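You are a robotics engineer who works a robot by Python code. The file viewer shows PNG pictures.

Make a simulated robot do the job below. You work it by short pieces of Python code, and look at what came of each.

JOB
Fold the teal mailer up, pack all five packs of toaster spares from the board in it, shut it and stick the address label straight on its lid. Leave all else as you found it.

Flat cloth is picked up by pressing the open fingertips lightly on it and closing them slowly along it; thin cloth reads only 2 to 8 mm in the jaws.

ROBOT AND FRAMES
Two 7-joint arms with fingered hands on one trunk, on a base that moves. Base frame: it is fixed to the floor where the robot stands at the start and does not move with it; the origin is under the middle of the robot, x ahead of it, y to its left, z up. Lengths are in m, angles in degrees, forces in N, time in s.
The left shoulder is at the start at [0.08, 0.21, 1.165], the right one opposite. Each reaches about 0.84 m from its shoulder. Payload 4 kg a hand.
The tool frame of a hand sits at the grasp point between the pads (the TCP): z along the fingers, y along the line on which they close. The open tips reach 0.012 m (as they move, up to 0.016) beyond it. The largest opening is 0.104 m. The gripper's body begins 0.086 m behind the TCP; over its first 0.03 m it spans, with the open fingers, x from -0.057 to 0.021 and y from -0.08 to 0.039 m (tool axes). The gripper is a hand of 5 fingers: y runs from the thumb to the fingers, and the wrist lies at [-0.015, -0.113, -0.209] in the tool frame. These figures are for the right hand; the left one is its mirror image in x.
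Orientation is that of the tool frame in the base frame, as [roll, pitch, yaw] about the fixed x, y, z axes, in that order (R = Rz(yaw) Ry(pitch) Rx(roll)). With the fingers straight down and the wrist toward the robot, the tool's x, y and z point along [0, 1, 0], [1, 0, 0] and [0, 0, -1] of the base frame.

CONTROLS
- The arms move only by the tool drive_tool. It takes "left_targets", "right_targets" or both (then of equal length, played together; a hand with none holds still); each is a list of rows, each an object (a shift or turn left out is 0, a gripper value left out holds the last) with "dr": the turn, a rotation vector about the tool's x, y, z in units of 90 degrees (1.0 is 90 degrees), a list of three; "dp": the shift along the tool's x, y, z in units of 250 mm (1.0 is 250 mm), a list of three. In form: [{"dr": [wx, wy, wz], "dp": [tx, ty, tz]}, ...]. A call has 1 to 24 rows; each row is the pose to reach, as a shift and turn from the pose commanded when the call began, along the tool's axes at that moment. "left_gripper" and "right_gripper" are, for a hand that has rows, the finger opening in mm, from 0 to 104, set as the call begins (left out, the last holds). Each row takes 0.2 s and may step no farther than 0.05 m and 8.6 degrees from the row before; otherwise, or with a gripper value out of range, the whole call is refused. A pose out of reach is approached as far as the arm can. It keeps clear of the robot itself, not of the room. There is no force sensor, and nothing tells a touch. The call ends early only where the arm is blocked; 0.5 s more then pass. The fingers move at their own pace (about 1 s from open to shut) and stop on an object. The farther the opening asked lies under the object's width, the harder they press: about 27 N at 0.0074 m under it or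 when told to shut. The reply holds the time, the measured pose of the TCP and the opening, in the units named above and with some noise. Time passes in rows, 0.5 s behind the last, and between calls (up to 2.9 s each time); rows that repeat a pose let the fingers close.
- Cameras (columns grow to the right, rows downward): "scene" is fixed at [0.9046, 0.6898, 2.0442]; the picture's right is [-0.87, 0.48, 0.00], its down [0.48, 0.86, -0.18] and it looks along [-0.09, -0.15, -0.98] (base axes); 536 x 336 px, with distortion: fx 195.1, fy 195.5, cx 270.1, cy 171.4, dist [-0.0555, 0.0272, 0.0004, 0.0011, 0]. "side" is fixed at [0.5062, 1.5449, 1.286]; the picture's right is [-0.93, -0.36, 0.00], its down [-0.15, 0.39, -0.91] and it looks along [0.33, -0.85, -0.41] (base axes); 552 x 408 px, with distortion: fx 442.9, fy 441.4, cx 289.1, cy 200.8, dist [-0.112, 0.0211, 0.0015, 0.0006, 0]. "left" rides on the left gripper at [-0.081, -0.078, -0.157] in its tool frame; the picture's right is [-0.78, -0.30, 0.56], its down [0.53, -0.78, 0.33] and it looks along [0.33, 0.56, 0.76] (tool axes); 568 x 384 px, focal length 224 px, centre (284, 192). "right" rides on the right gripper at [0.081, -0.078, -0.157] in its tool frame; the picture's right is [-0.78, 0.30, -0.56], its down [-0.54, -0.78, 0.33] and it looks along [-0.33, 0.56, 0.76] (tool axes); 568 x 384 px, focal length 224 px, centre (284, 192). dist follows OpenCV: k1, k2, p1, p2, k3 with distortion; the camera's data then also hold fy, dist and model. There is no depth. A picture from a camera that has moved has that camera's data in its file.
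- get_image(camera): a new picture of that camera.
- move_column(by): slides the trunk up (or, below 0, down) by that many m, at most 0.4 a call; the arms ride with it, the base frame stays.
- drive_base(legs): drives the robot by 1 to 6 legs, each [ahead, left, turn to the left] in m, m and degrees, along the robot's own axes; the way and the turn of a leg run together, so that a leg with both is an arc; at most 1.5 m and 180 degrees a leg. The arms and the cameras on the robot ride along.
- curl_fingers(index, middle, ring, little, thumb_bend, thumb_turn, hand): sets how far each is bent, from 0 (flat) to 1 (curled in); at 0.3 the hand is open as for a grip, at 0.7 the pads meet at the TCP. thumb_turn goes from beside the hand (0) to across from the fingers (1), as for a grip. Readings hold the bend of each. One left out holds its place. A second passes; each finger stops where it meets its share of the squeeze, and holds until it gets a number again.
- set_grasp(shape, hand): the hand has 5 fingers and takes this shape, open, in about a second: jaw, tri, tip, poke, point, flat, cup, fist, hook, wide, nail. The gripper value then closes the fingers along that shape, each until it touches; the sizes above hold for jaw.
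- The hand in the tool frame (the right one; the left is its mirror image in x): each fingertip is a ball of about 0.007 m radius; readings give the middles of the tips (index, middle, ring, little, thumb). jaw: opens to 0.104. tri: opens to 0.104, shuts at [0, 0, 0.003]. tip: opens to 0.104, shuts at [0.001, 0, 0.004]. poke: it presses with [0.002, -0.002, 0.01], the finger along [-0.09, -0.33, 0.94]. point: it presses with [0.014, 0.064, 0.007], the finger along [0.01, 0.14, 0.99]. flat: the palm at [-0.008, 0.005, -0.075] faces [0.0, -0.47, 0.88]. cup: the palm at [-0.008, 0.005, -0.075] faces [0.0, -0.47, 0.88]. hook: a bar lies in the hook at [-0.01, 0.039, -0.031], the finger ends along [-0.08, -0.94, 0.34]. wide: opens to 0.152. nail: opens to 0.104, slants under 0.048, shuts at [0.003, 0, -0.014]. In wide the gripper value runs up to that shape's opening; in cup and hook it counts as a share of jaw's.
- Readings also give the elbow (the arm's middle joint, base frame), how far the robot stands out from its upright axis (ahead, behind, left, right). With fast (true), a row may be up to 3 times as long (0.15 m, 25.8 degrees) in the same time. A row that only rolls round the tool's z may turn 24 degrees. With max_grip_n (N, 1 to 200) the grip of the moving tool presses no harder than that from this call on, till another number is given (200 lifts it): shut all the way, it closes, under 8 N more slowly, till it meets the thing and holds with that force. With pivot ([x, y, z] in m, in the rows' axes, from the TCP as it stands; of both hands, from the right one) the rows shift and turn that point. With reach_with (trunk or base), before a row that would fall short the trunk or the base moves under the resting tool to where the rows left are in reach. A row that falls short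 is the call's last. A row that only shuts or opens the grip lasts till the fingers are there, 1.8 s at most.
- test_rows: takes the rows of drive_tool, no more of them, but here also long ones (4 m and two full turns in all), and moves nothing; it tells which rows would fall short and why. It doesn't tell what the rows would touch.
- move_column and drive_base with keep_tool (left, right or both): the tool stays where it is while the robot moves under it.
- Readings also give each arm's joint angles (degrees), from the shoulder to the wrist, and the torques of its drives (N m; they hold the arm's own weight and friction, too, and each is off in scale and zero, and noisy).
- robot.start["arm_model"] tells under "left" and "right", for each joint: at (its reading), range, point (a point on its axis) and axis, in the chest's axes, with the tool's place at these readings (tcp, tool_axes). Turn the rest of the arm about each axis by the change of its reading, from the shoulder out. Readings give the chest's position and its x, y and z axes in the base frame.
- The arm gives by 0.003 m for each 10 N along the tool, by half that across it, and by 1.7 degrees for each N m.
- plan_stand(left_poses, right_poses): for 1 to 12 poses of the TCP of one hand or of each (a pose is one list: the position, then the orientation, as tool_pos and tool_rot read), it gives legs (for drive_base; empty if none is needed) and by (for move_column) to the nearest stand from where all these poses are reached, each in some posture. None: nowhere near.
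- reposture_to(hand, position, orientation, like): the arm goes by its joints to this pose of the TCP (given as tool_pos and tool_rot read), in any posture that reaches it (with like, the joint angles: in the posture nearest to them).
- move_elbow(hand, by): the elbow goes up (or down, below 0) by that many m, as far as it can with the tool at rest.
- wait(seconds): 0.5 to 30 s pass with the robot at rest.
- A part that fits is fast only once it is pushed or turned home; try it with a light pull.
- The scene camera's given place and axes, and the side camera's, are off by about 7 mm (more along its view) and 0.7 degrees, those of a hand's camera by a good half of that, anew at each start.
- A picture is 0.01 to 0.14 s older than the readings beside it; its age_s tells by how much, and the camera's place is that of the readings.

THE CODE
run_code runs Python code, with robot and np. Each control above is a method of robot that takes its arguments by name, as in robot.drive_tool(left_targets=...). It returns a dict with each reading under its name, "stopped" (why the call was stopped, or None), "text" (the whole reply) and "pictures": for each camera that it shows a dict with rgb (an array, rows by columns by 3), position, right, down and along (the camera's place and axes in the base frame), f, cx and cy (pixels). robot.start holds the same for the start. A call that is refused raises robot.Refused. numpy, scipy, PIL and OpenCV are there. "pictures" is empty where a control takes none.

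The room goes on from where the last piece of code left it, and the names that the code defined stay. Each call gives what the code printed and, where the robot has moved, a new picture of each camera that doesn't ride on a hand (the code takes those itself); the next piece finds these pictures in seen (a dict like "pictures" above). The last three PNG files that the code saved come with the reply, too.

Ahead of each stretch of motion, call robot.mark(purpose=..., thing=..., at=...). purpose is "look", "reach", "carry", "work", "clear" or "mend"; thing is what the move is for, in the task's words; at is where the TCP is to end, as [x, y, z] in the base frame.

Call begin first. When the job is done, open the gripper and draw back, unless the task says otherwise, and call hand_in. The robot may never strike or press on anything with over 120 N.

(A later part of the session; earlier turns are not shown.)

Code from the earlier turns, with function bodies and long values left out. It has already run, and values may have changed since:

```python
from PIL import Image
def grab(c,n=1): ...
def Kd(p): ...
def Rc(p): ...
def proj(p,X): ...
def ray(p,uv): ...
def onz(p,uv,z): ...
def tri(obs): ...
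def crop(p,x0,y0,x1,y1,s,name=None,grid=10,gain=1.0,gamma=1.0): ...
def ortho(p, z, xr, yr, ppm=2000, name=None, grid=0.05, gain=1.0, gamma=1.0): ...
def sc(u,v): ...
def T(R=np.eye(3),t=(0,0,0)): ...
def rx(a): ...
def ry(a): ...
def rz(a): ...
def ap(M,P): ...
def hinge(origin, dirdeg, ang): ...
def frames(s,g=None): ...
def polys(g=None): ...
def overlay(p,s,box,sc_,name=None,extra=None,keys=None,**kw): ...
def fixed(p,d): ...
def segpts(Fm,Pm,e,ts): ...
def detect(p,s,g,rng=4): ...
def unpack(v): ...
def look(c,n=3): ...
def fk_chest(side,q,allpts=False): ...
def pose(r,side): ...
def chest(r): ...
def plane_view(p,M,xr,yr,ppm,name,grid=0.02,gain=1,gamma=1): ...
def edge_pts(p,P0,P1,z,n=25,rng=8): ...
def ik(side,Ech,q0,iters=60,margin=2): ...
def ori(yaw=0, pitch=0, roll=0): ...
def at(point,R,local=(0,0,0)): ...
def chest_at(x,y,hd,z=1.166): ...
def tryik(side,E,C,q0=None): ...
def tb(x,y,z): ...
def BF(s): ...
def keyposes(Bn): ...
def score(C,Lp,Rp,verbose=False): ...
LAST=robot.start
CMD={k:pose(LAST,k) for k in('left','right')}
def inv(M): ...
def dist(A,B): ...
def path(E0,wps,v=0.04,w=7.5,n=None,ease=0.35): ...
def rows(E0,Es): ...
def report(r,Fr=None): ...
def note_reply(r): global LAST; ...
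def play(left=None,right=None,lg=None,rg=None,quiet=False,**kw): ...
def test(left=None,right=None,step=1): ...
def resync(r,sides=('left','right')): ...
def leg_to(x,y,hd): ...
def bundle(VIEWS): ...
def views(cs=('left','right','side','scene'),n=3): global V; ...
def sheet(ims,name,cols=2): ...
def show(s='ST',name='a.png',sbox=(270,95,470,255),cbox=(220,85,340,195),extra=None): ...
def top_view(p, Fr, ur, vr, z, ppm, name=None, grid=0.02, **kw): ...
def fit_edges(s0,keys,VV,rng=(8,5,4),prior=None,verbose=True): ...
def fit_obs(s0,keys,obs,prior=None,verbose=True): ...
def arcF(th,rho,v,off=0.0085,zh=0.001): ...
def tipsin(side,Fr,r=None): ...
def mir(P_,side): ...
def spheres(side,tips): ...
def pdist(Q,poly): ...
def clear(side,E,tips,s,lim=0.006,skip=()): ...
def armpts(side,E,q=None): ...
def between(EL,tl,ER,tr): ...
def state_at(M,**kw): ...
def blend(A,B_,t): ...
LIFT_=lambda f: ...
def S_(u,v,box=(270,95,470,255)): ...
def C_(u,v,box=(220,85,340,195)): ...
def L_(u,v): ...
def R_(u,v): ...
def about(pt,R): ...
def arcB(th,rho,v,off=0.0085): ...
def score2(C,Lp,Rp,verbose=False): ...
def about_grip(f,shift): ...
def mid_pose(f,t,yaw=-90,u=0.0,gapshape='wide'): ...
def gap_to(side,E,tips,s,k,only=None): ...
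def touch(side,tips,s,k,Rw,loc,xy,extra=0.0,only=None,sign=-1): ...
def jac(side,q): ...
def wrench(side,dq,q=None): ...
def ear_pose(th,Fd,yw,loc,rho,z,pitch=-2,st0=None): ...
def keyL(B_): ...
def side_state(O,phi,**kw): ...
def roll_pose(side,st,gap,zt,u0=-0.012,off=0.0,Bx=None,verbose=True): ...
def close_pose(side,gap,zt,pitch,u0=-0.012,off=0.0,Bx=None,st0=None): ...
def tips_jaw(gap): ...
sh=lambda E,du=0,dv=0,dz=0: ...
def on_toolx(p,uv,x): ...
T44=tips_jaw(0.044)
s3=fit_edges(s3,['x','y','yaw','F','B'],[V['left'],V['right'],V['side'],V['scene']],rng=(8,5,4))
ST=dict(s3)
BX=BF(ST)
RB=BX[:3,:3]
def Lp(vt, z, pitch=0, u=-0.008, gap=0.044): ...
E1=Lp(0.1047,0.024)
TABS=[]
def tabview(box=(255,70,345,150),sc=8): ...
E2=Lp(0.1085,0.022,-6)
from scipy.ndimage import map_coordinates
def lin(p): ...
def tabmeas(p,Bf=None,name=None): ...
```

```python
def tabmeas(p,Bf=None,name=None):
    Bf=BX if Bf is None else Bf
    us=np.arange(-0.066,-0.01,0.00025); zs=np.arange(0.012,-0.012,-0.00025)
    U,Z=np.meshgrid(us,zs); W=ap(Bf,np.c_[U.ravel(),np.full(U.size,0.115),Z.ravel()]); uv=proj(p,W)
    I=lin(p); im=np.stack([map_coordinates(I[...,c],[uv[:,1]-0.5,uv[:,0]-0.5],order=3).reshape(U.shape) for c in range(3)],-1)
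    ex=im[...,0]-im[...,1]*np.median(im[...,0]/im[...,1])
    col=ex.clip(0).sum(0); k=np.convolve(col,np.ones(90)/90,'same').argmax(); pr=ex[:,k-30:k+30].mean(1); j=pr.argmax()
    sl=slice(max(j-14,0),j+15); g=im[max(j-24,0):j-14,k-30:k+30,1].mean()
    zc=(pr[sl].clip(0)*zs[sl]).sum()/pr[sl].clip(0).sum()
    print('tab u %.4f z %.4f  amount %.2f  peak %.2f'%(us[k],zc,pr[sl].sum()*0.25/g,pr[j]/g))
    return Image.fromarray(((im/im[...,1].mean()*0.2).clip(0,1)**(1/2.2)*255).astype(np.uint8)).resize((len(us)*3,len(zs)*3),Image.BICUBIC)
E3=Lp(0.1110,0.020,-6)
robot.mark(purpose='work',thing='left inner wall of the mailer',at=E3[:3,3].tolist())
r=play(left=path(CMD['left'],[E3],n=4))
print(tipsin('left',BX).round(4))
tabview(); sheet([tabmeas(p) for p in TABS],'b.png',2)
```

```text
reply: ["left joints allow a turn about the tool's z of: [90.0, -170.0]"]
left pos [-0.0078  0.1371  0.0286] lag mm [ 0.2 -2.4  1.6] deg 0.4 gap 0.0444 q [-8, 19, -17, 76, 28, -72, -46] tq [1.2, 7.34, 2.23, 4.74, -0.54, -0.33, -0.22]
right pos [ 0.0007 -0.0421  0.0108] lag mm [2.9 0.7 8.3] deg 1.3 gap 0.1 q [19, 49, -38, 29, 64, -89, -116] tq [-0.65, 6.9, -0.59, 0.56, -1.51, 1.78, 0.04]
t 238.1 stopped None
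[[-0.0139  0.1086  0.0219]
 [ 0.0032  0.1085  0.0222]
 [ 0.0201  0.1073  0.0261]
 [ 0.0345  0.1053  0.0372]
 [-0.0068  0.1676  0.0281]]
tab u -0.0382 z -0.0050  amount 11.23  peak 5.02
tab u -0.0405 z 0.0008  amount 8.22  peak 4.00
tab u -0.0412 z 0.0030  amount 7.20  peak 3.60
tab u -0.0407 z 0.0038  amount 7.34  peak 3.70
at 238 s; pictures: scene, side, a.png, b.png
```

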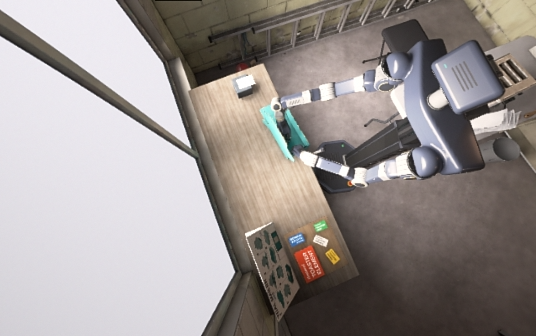

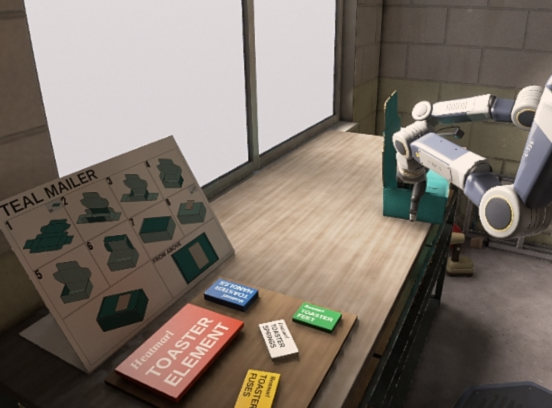

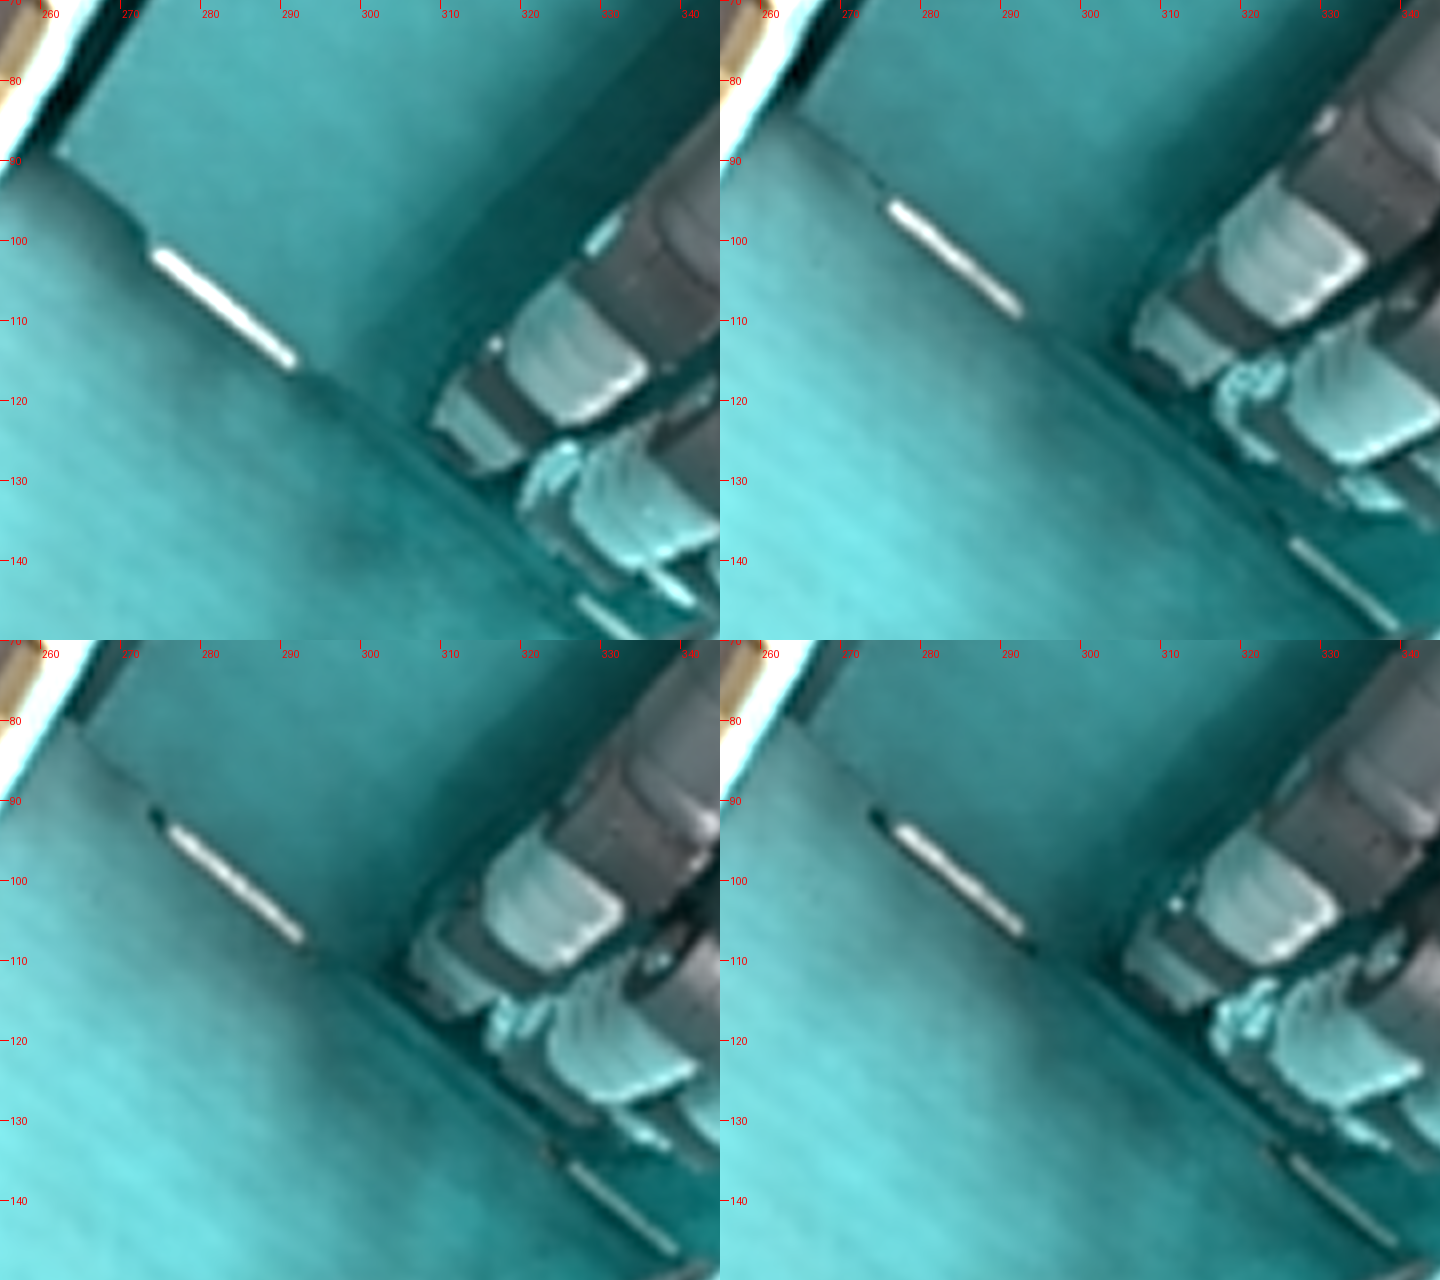

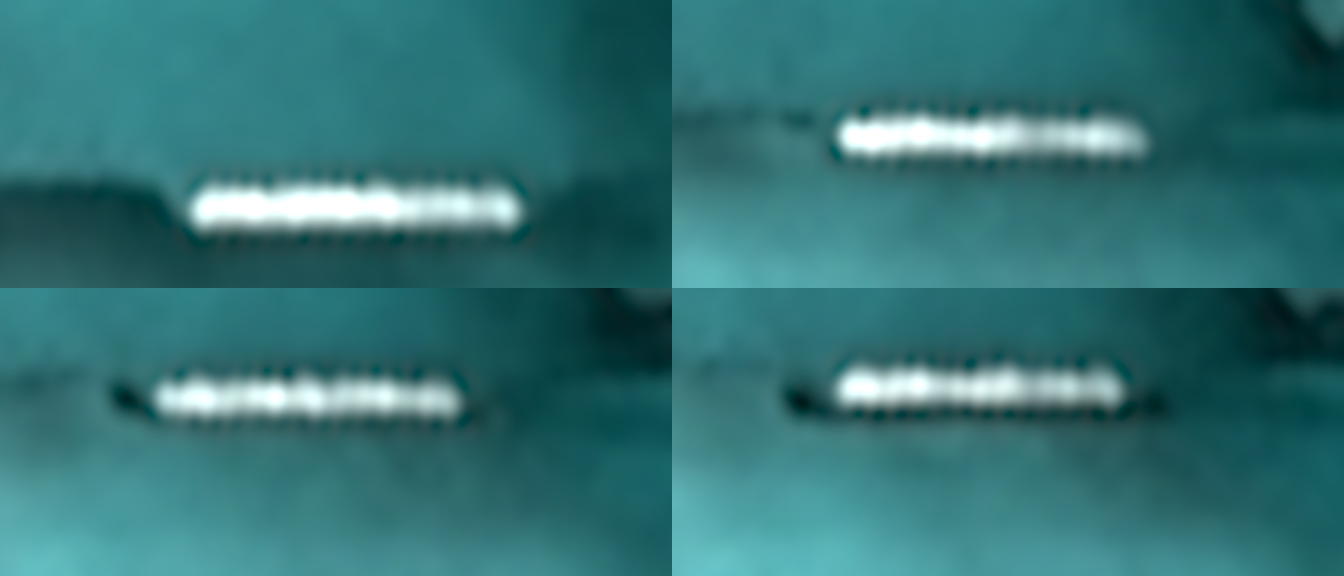

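```python
tq3=np.array(LAST['left_joint torques'])
E4=Lp(0.1115,0.015,-6)
robot.mark(purpose='work',thing='left inner wall of the mailer',at=E4[:3,3].tolist())
r=play(left=path(CMD['left'],[E4],n=4))
print(tipsin('left',BX).round(4))
print(RB.T@wrench('left',np.array(r['left_joint torques'])-tq3)[0][:3])
tabview(); sheet([tabmeas(p) for p in TABS[-4:]],'b.png',2)
crop(TABS[-1],230,0,400,170,6,'c.png',gain=1.7,gamma=0.8)
```

```text
reply: ["left joints allow a turn about the tool's z of: [90.0, -170.0]"]
left pos [-0.0082  0.1374  0.0257] lag mm [-0.2 -2.6  3.7] deg 0.4 gap 0.0442 q [-8, 19, -17, 76, 28, -71, -47] tq [0.63, 6.02, 1.45, 3.62, -0.71, -0.7, -0.16]
right pos [ 0.0007 -0.042   0.0108] lag mm [2.9 0.8 8.3] deg 1.3 gap 0.1 q [19, 49, -38, 29, 64, -89, -116] tq [-0.57, 7.05, -0.58, 0.62, -1.48, 1.68, 0.04]
t 239.3 stopped None
[[-0.0143  0.1089  0.019 ]
 [ 0.0021  0.1087  0.0183]
 [ 0.0188  0.1072  0.0228]
 [ 0.034   0.1055  0.0344]
 [-0.0071  0.1679  0.0252]]
[1.0201 1.3085 2.6021]
tab u -0.0405 z 0.0008  amount 8.22  peak 4.00
tab u -0.0412 z 0.0030  amount 7.20  peak 3.60
tab u -0.0407 z 0.0038  amount 7.34  peak 3.70
tab u -0.0410 z 0.0043  amount 6.59  peak 3.43
at 239 s; pictures: scene, side, a.png, b.png, c.png
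```

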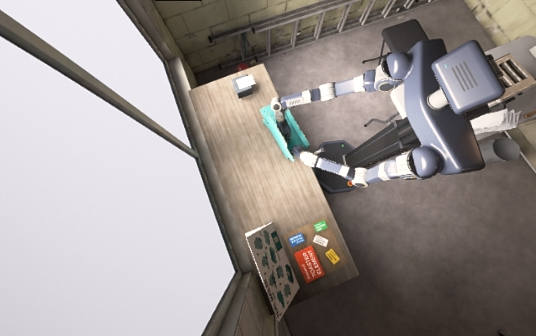

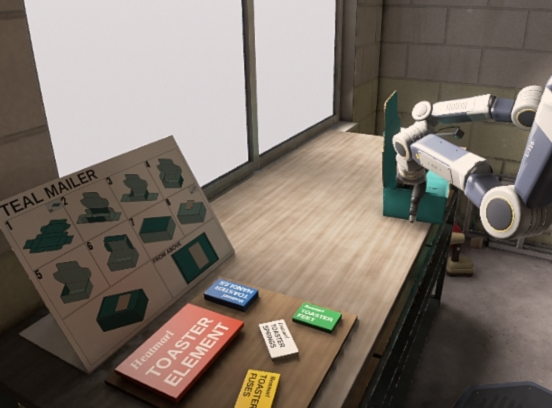

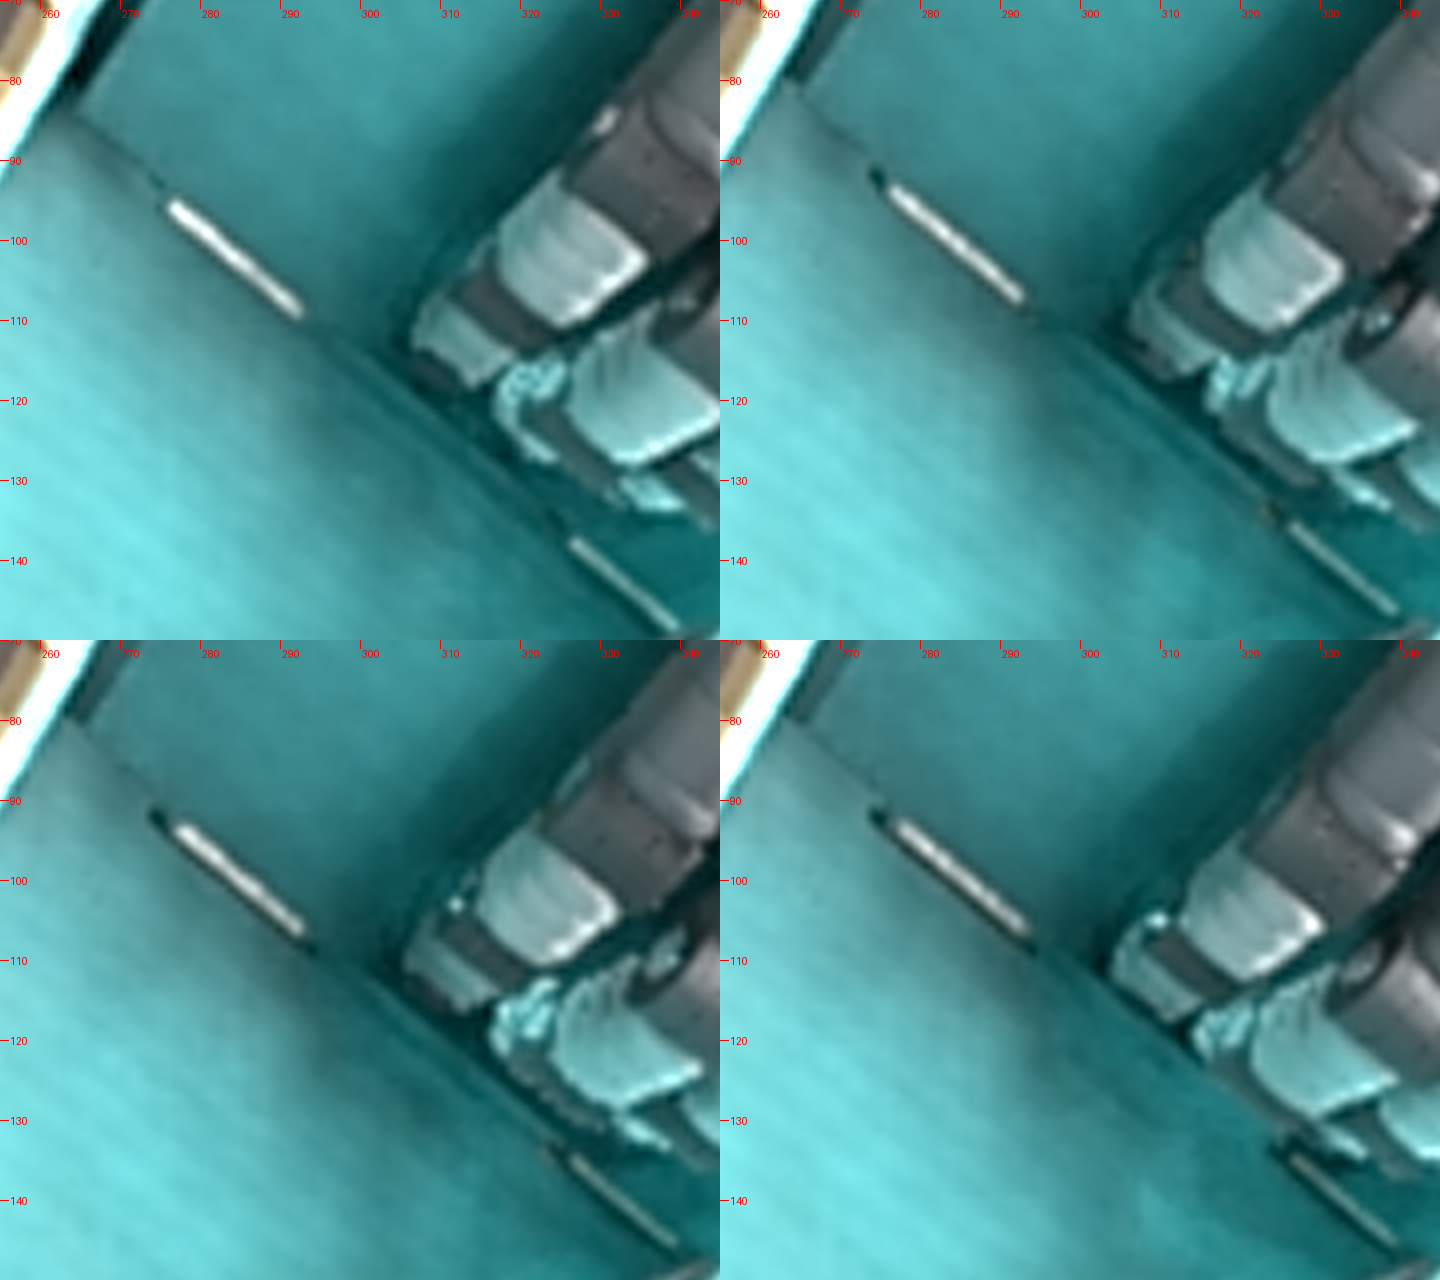

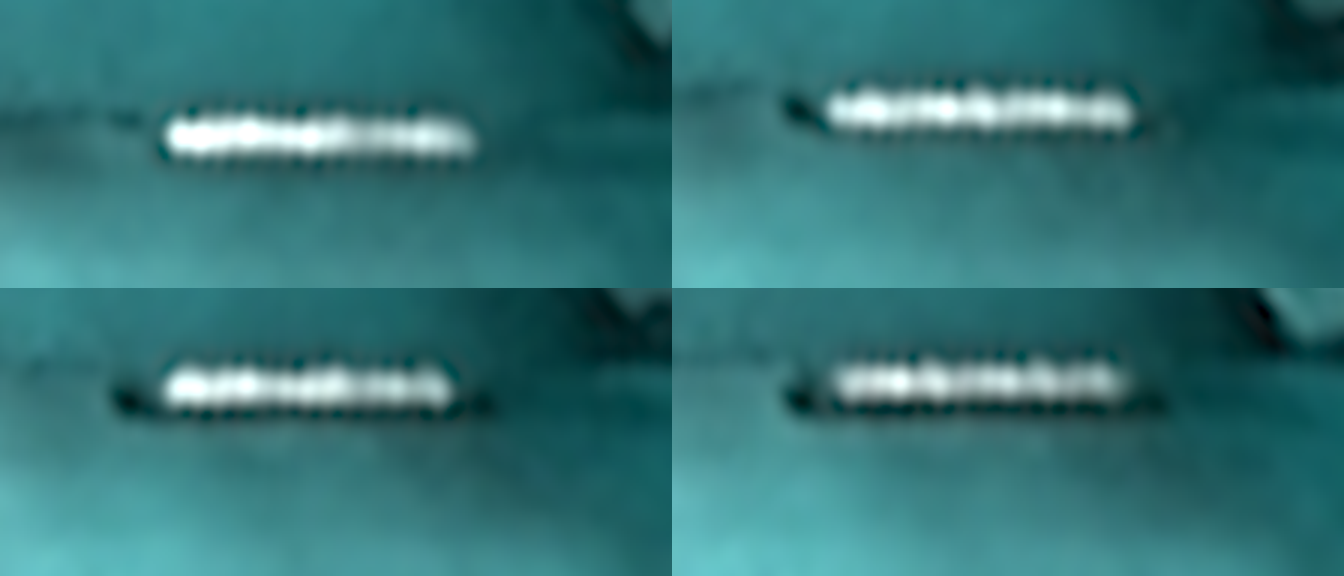

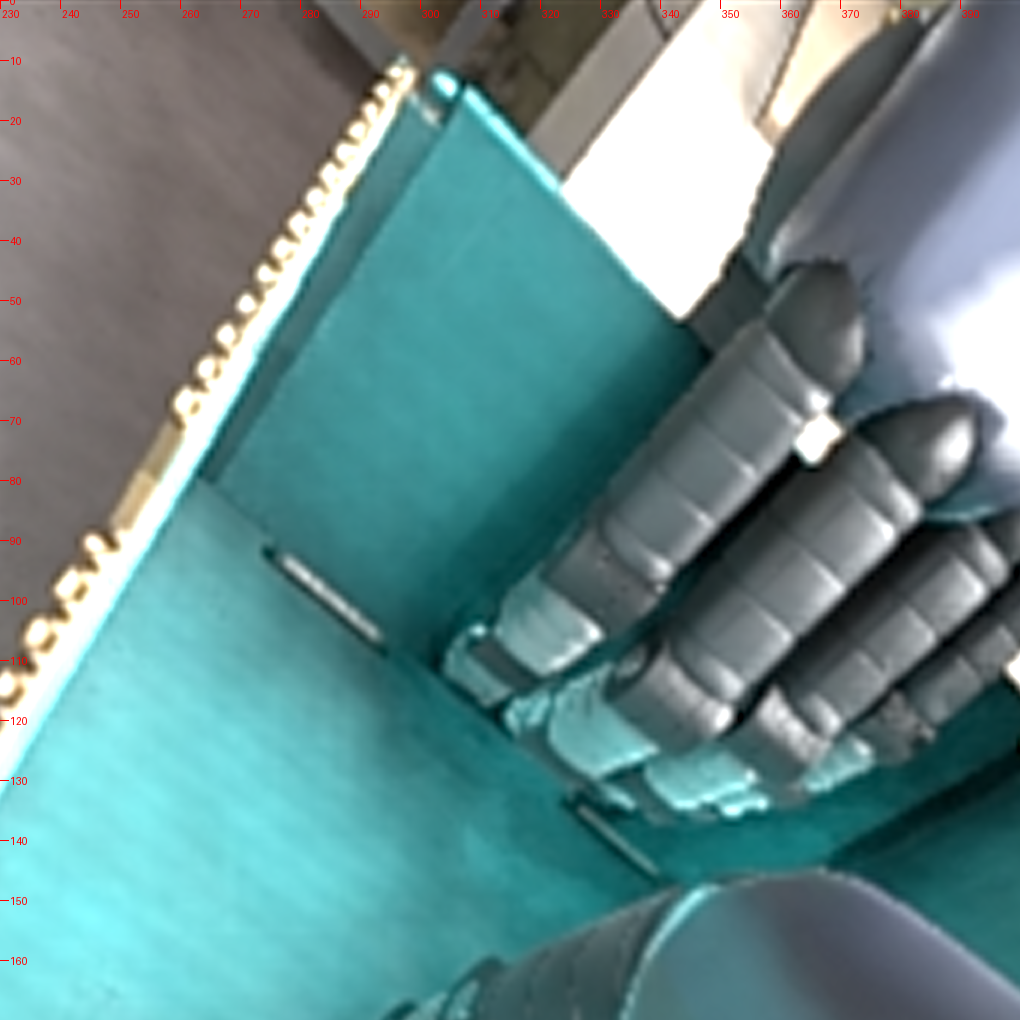

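```python
E5=Lp(0.1088,0.011,-6)
robot.mark(purpose='work',thing='left inner wall of the mailer',at=E5[:3,3].tolist())
r=play(left=path(CMD['left'],[E5],n=6))
print(tipsin('left',BX).round(4))
tabview(); sheet([tabmeas(p) for p in TABS[-4:]],'b.png',2)
```

```text
reply: ["left joints allow a turn about the tool's z of: [90.0, -170.0]"]
left pos [-0.0082  0.1361  0.0197] lag mm [-0.2 -1.2  1.7] deg 0.3 gap 0.0436 q [-8, 19, -17, 74, 28, -70, -47] tq [0.13, 6.67, 1.47, 4.5, -0.2, -0.2, -0.21]
right pos [ 0.0007 -0.0419  0.0108] lag mm [2.9 0.9 8.3] deg 1.3 gap 0.1 q [19, 49, -38, 29, 64, -89, -116] tq [-0.68, 6.61, -0.55, 0.9, -1.44, 1.72, 0.06]
t 240.6 stopped None
[[-0.0139  0.1084  0.0138]
 [ 0.0029  0.1086  0.0123]
 [ 0.0189  0.106   0.0167]
 [ 0.0341  0.1043  0.0283]
 [-0.0072  0.1666  0.0192]]
tab u -0.0412 z 0.0030  amount 7.20  peak 3.60
tab u -0.0407 z 0.0038  amount 7.34  peak 3.70
tab u -0.0410 z 0.0043  amount 6.59  peak 3.43
tab u -0.0415 z 0.0042  amount 6.70  peak 3.48
at 241 s; pictures: scene, side, a.png, b.png
```

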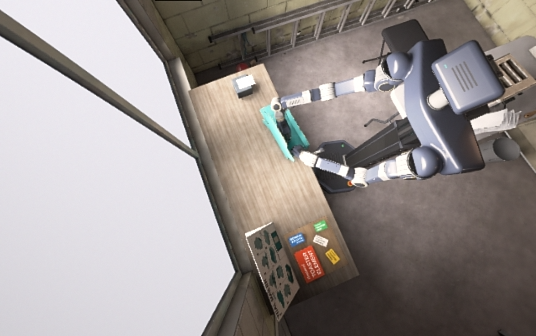

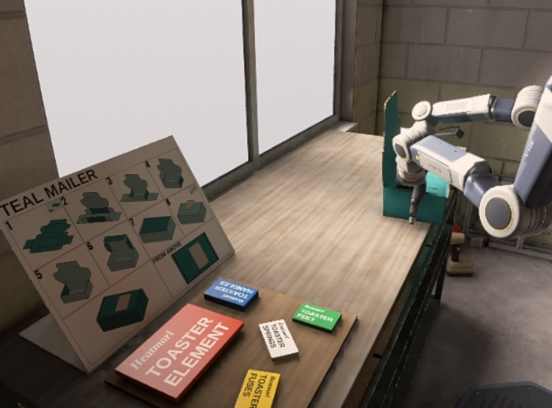

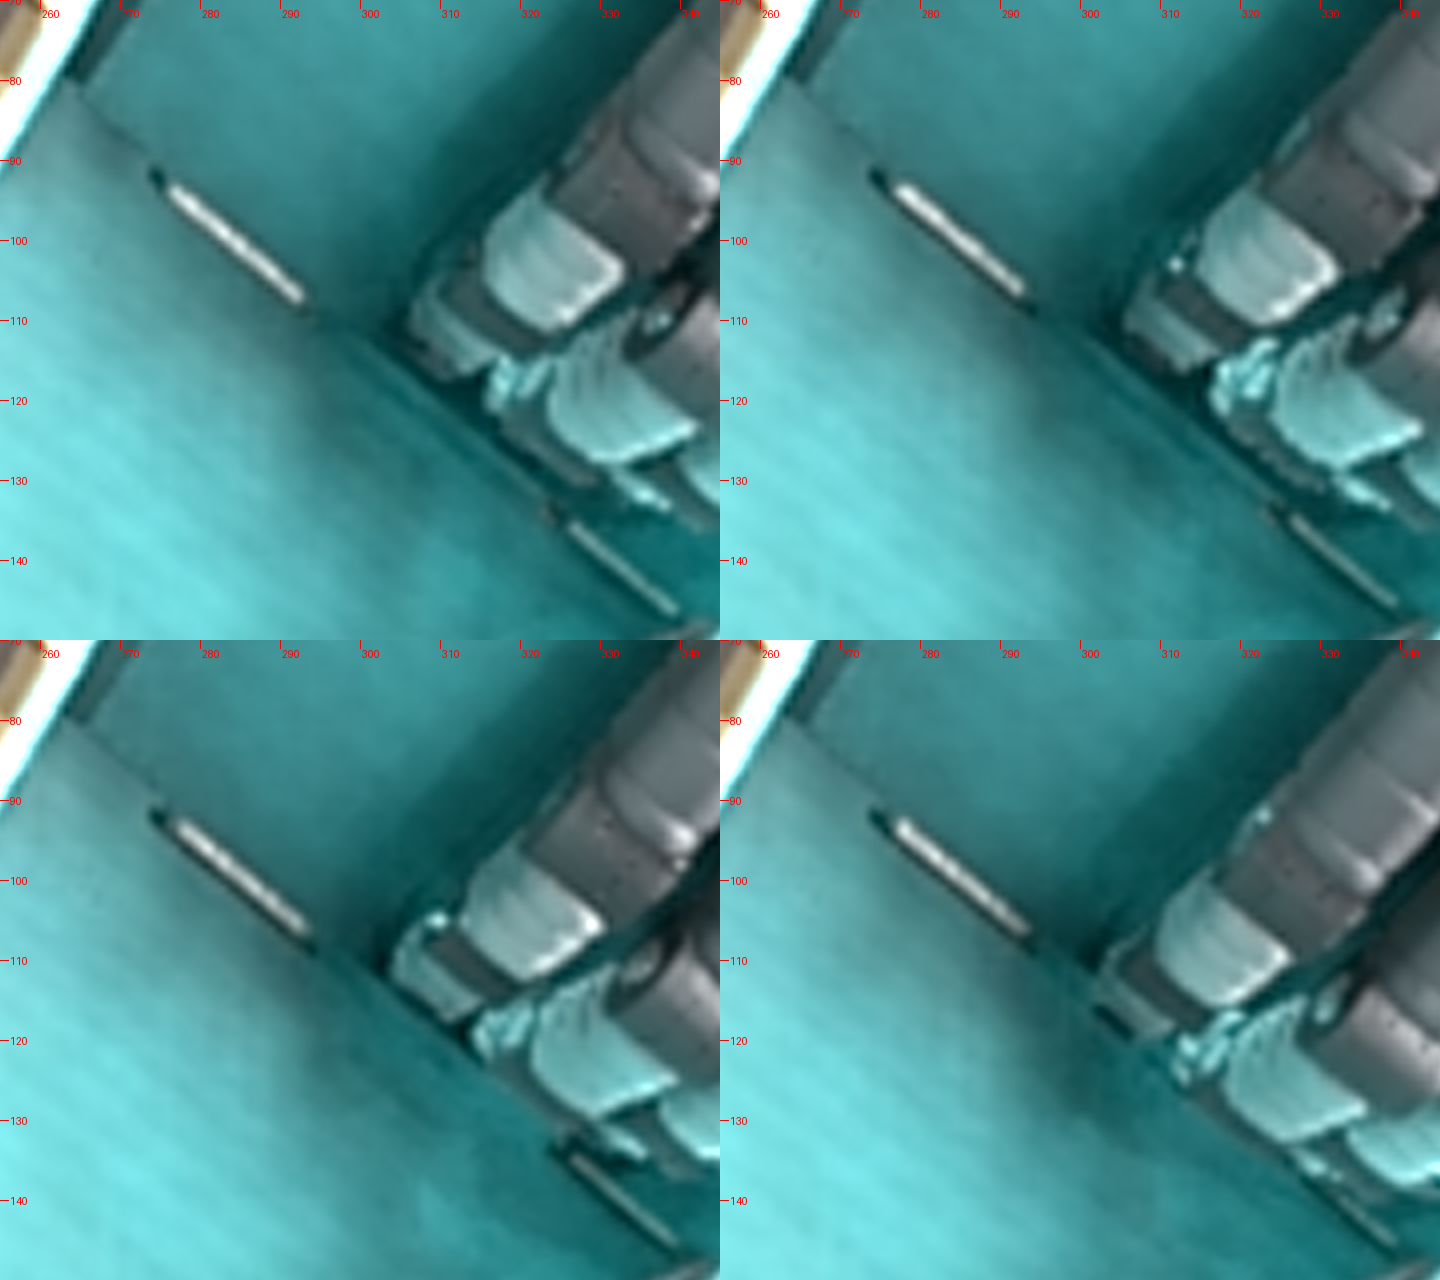

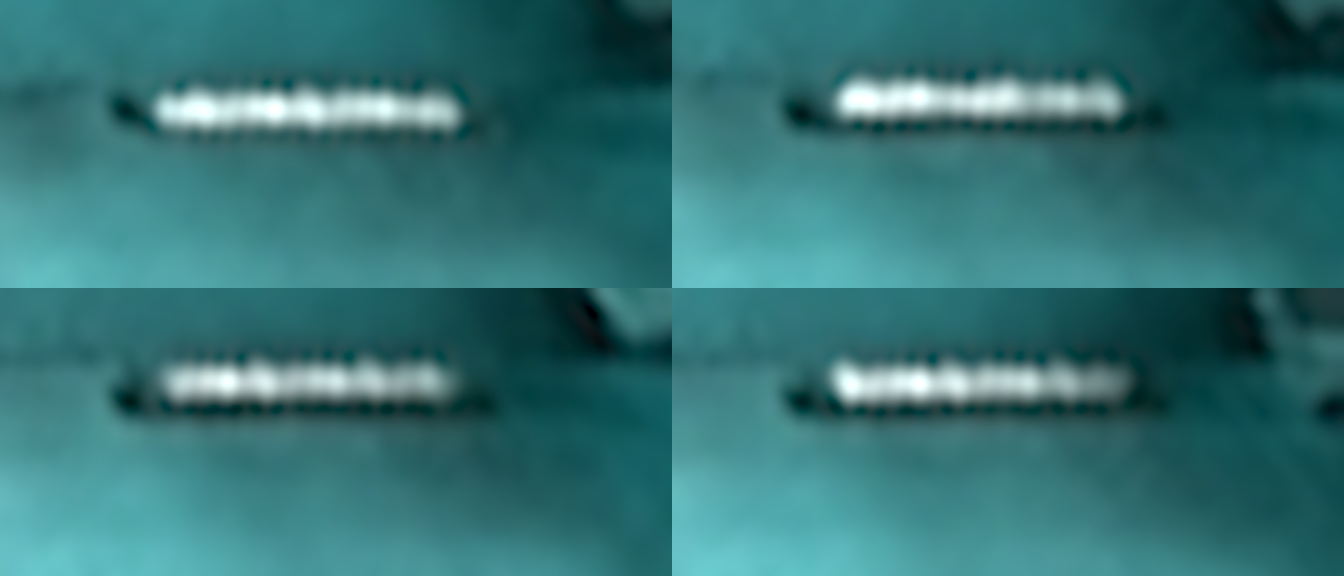

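```python
E6=Lp(0.1060,0.0095,-6)
robot.mark(purpose='work',thing='left inner wall of the mailer',at=E6[:3,3].tolist())
r=play(left=path(CMD['left'],[E6],n=6))
print(tipsin('left',BX).round(4))
tabview(); sheet([tabmeas(p) for p in TABS[-4:]],'b.png',2)
```

```text
reply: ["left joints allow a turn about the tool's z of: [80.0, -170.0]"]
left pos [-0.0079  0.1339  0.0181] lag mm [ 0.1 -0.6  1.6] deg 0.2 gap 0.0433 q [-9, 20, -17, 74, 28, -70, -47] tq [-0.06, 8.09, 1.51, 5.13, 0.15, 0.14, -0.19]
right pos [ 0.0007 -0.0419  0.0108] lag mm [2.9 0.9 8.3] deg 1.3 gap 0.1 q [19, 49, -38, 29, 64, -89, -116] tq [-0.68, 6.75, -0.52, 0.85, -1.39, 1.71, 0.07]
t 242.3 stopped None
[[-0.0131  0.1065  0.0112]
 [ 0.0034  0.1049  0.0125]
 [ 0.0192  0.1038  0.015 ]
 [ 0.0343  0.102   0.0266]
 [-0.0069  0.1644  0.0177]]
tab u -0.0407 z 0.0038  amount 7.34  peak 3.70
tab u -0.0410 z 0.0043  amount 6.59  peak 3.43
tab u -0.0415 z 0.0042  amount 6.70  peak 3.48
tab u -0.0415 z 0.0030  amount 6.04  peak 3.00
at 242 s; pictures: scene, side, a.png, b.png
```

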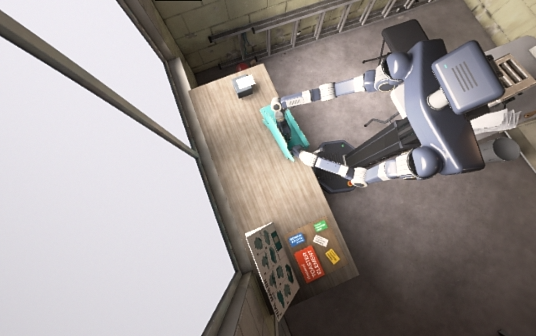

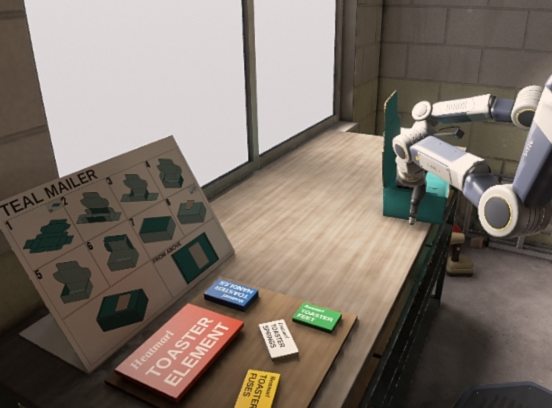

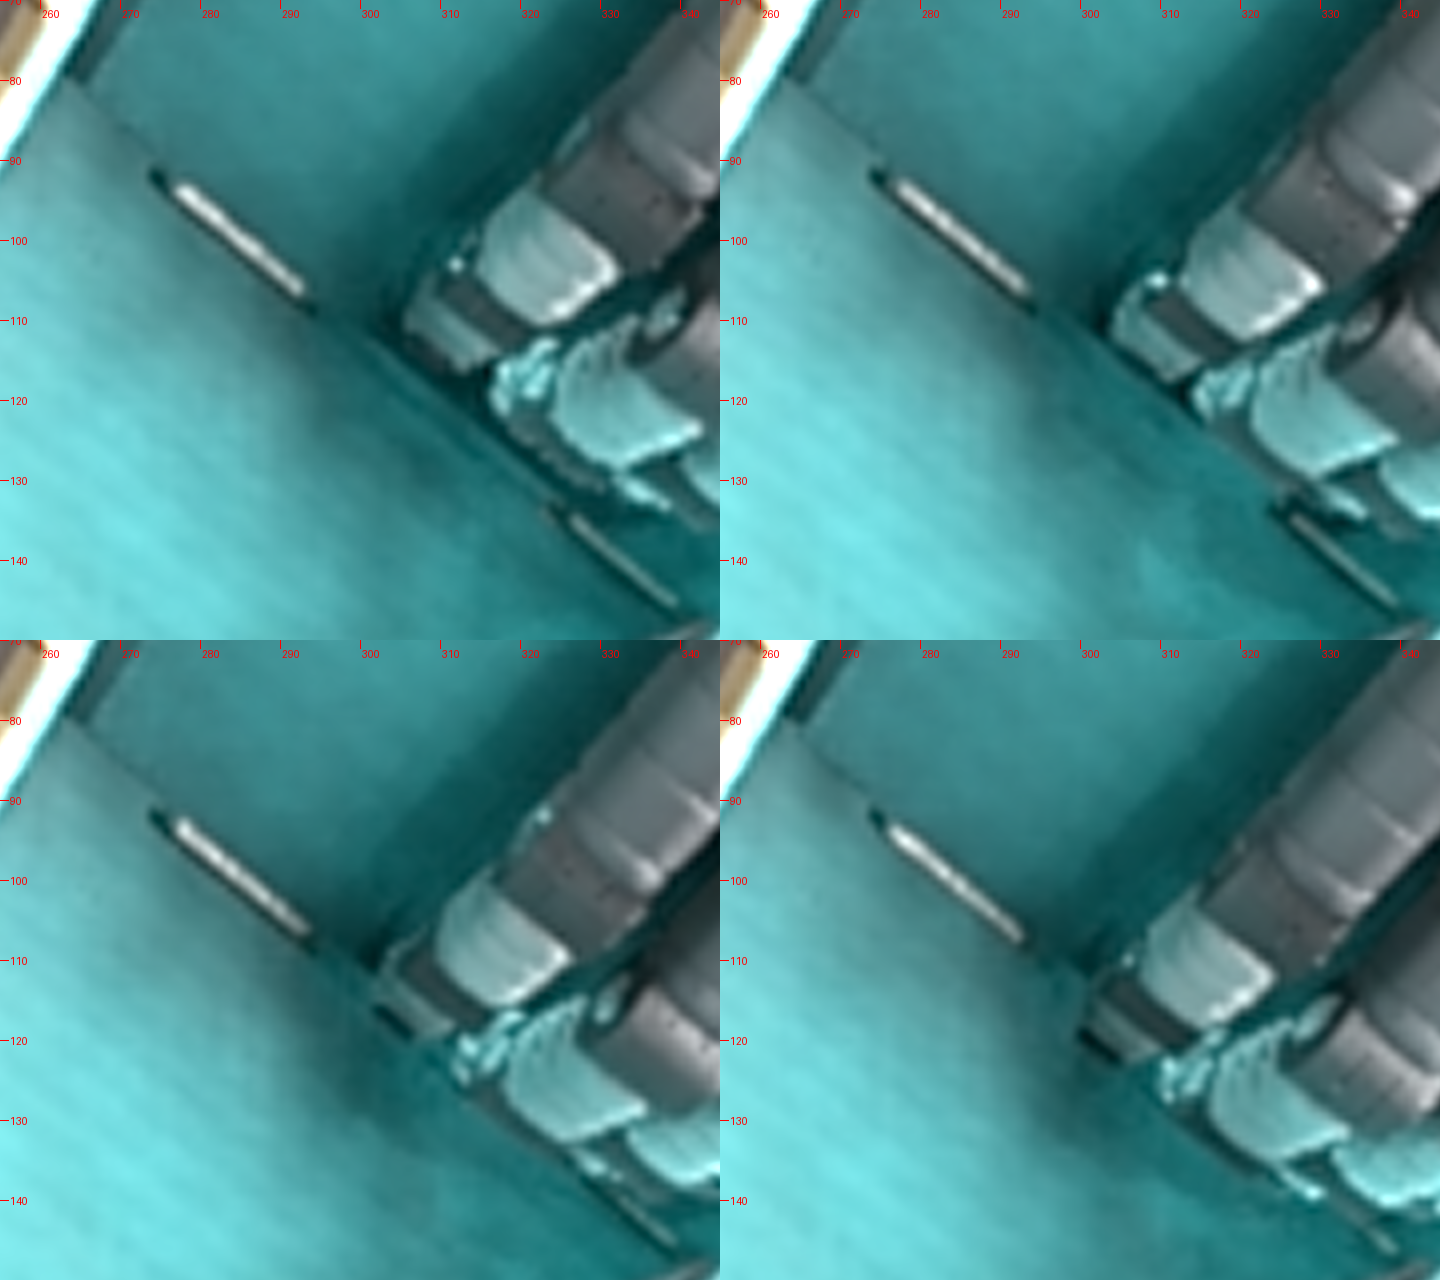

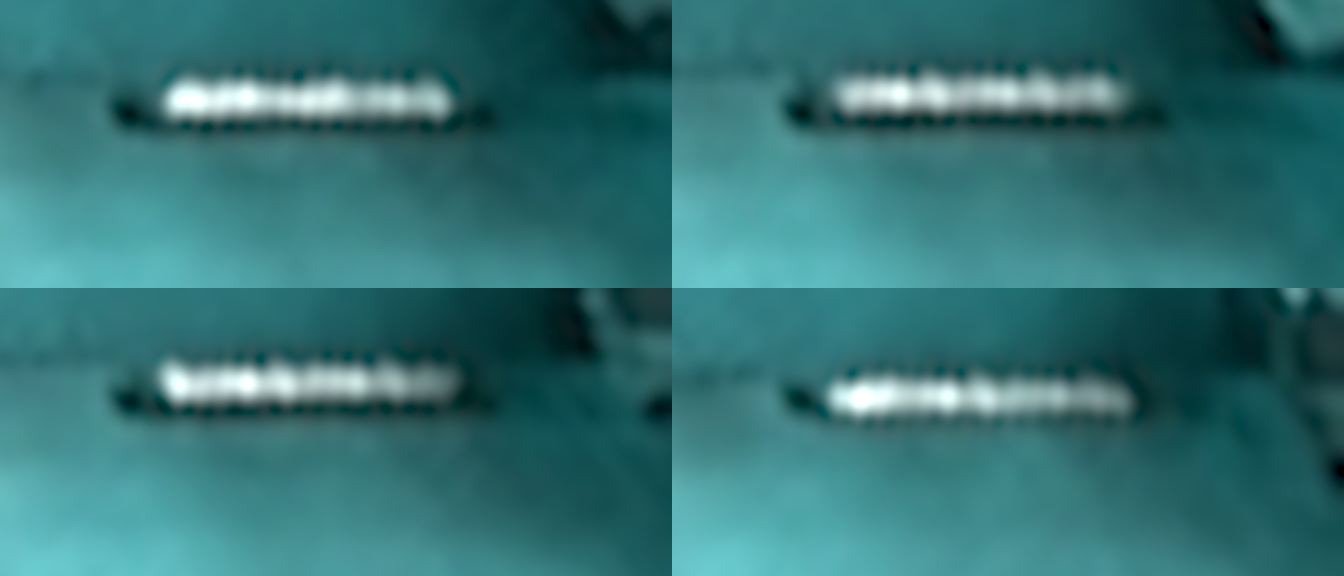

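```python
E7=Lp(0.1030,0.011,-6)
robot.mark(purpose='work',thing='left inner wall of the mailer',at=E7[:3,3].tolist())
r=play(left=path(CMD['left'],[E7],n=4))
print(tipsin('left',BX).round(4))
tabview(); sheet([tabmeas(p) for p in TABS[-4:]],'b.png',2)
```

```text
reply: ["left joints allow a turn about the tool's z of: [80.0, -170.0]"]
left pos [-0.0085  0.133   0.0189] lag mm [-0.5  1.5  0.9] deg 0.2 gap 0.0431 q [-9, 20, -17, 73, 28, -70, -46] tq [-0.86, 8.93, 1.36, 5.11, 0.37, 0.32, -0.08]
right pos [ 0.0007 -0.0419  0.0108] lag mm [2.9 0.9 8.3] deg 1.3 gap 0.1 q [19, 49, -38, 29, 64, -89, -116] tq [-0.93, 6.79, -0.42, 0.98, -1.36, 1.77, 0.04]
t 243.6 stopped None
[[-0.0145  0.104   0.0122]
 [ 0.0022  0.1043  0.0114]
 [ 0.0186  0.1029  0.0158]
 [ 0.0337  0.1011  0.0274]
 [-0.0075  0.1635  0.0186]]
tab u -0.0410 z 0.0043  amount 6.59  peak 3.43
tab u -0.0415 z 0.0042  amount 6.70  peak 3.48
tab u -0.0415 z 0.0030  amount 6.04  peak 3.00
tab u -0.0405 z 0.0015  amount 8.01  peak 3.96
at 244 s; pictures: scene, side, a.png, b.png
```

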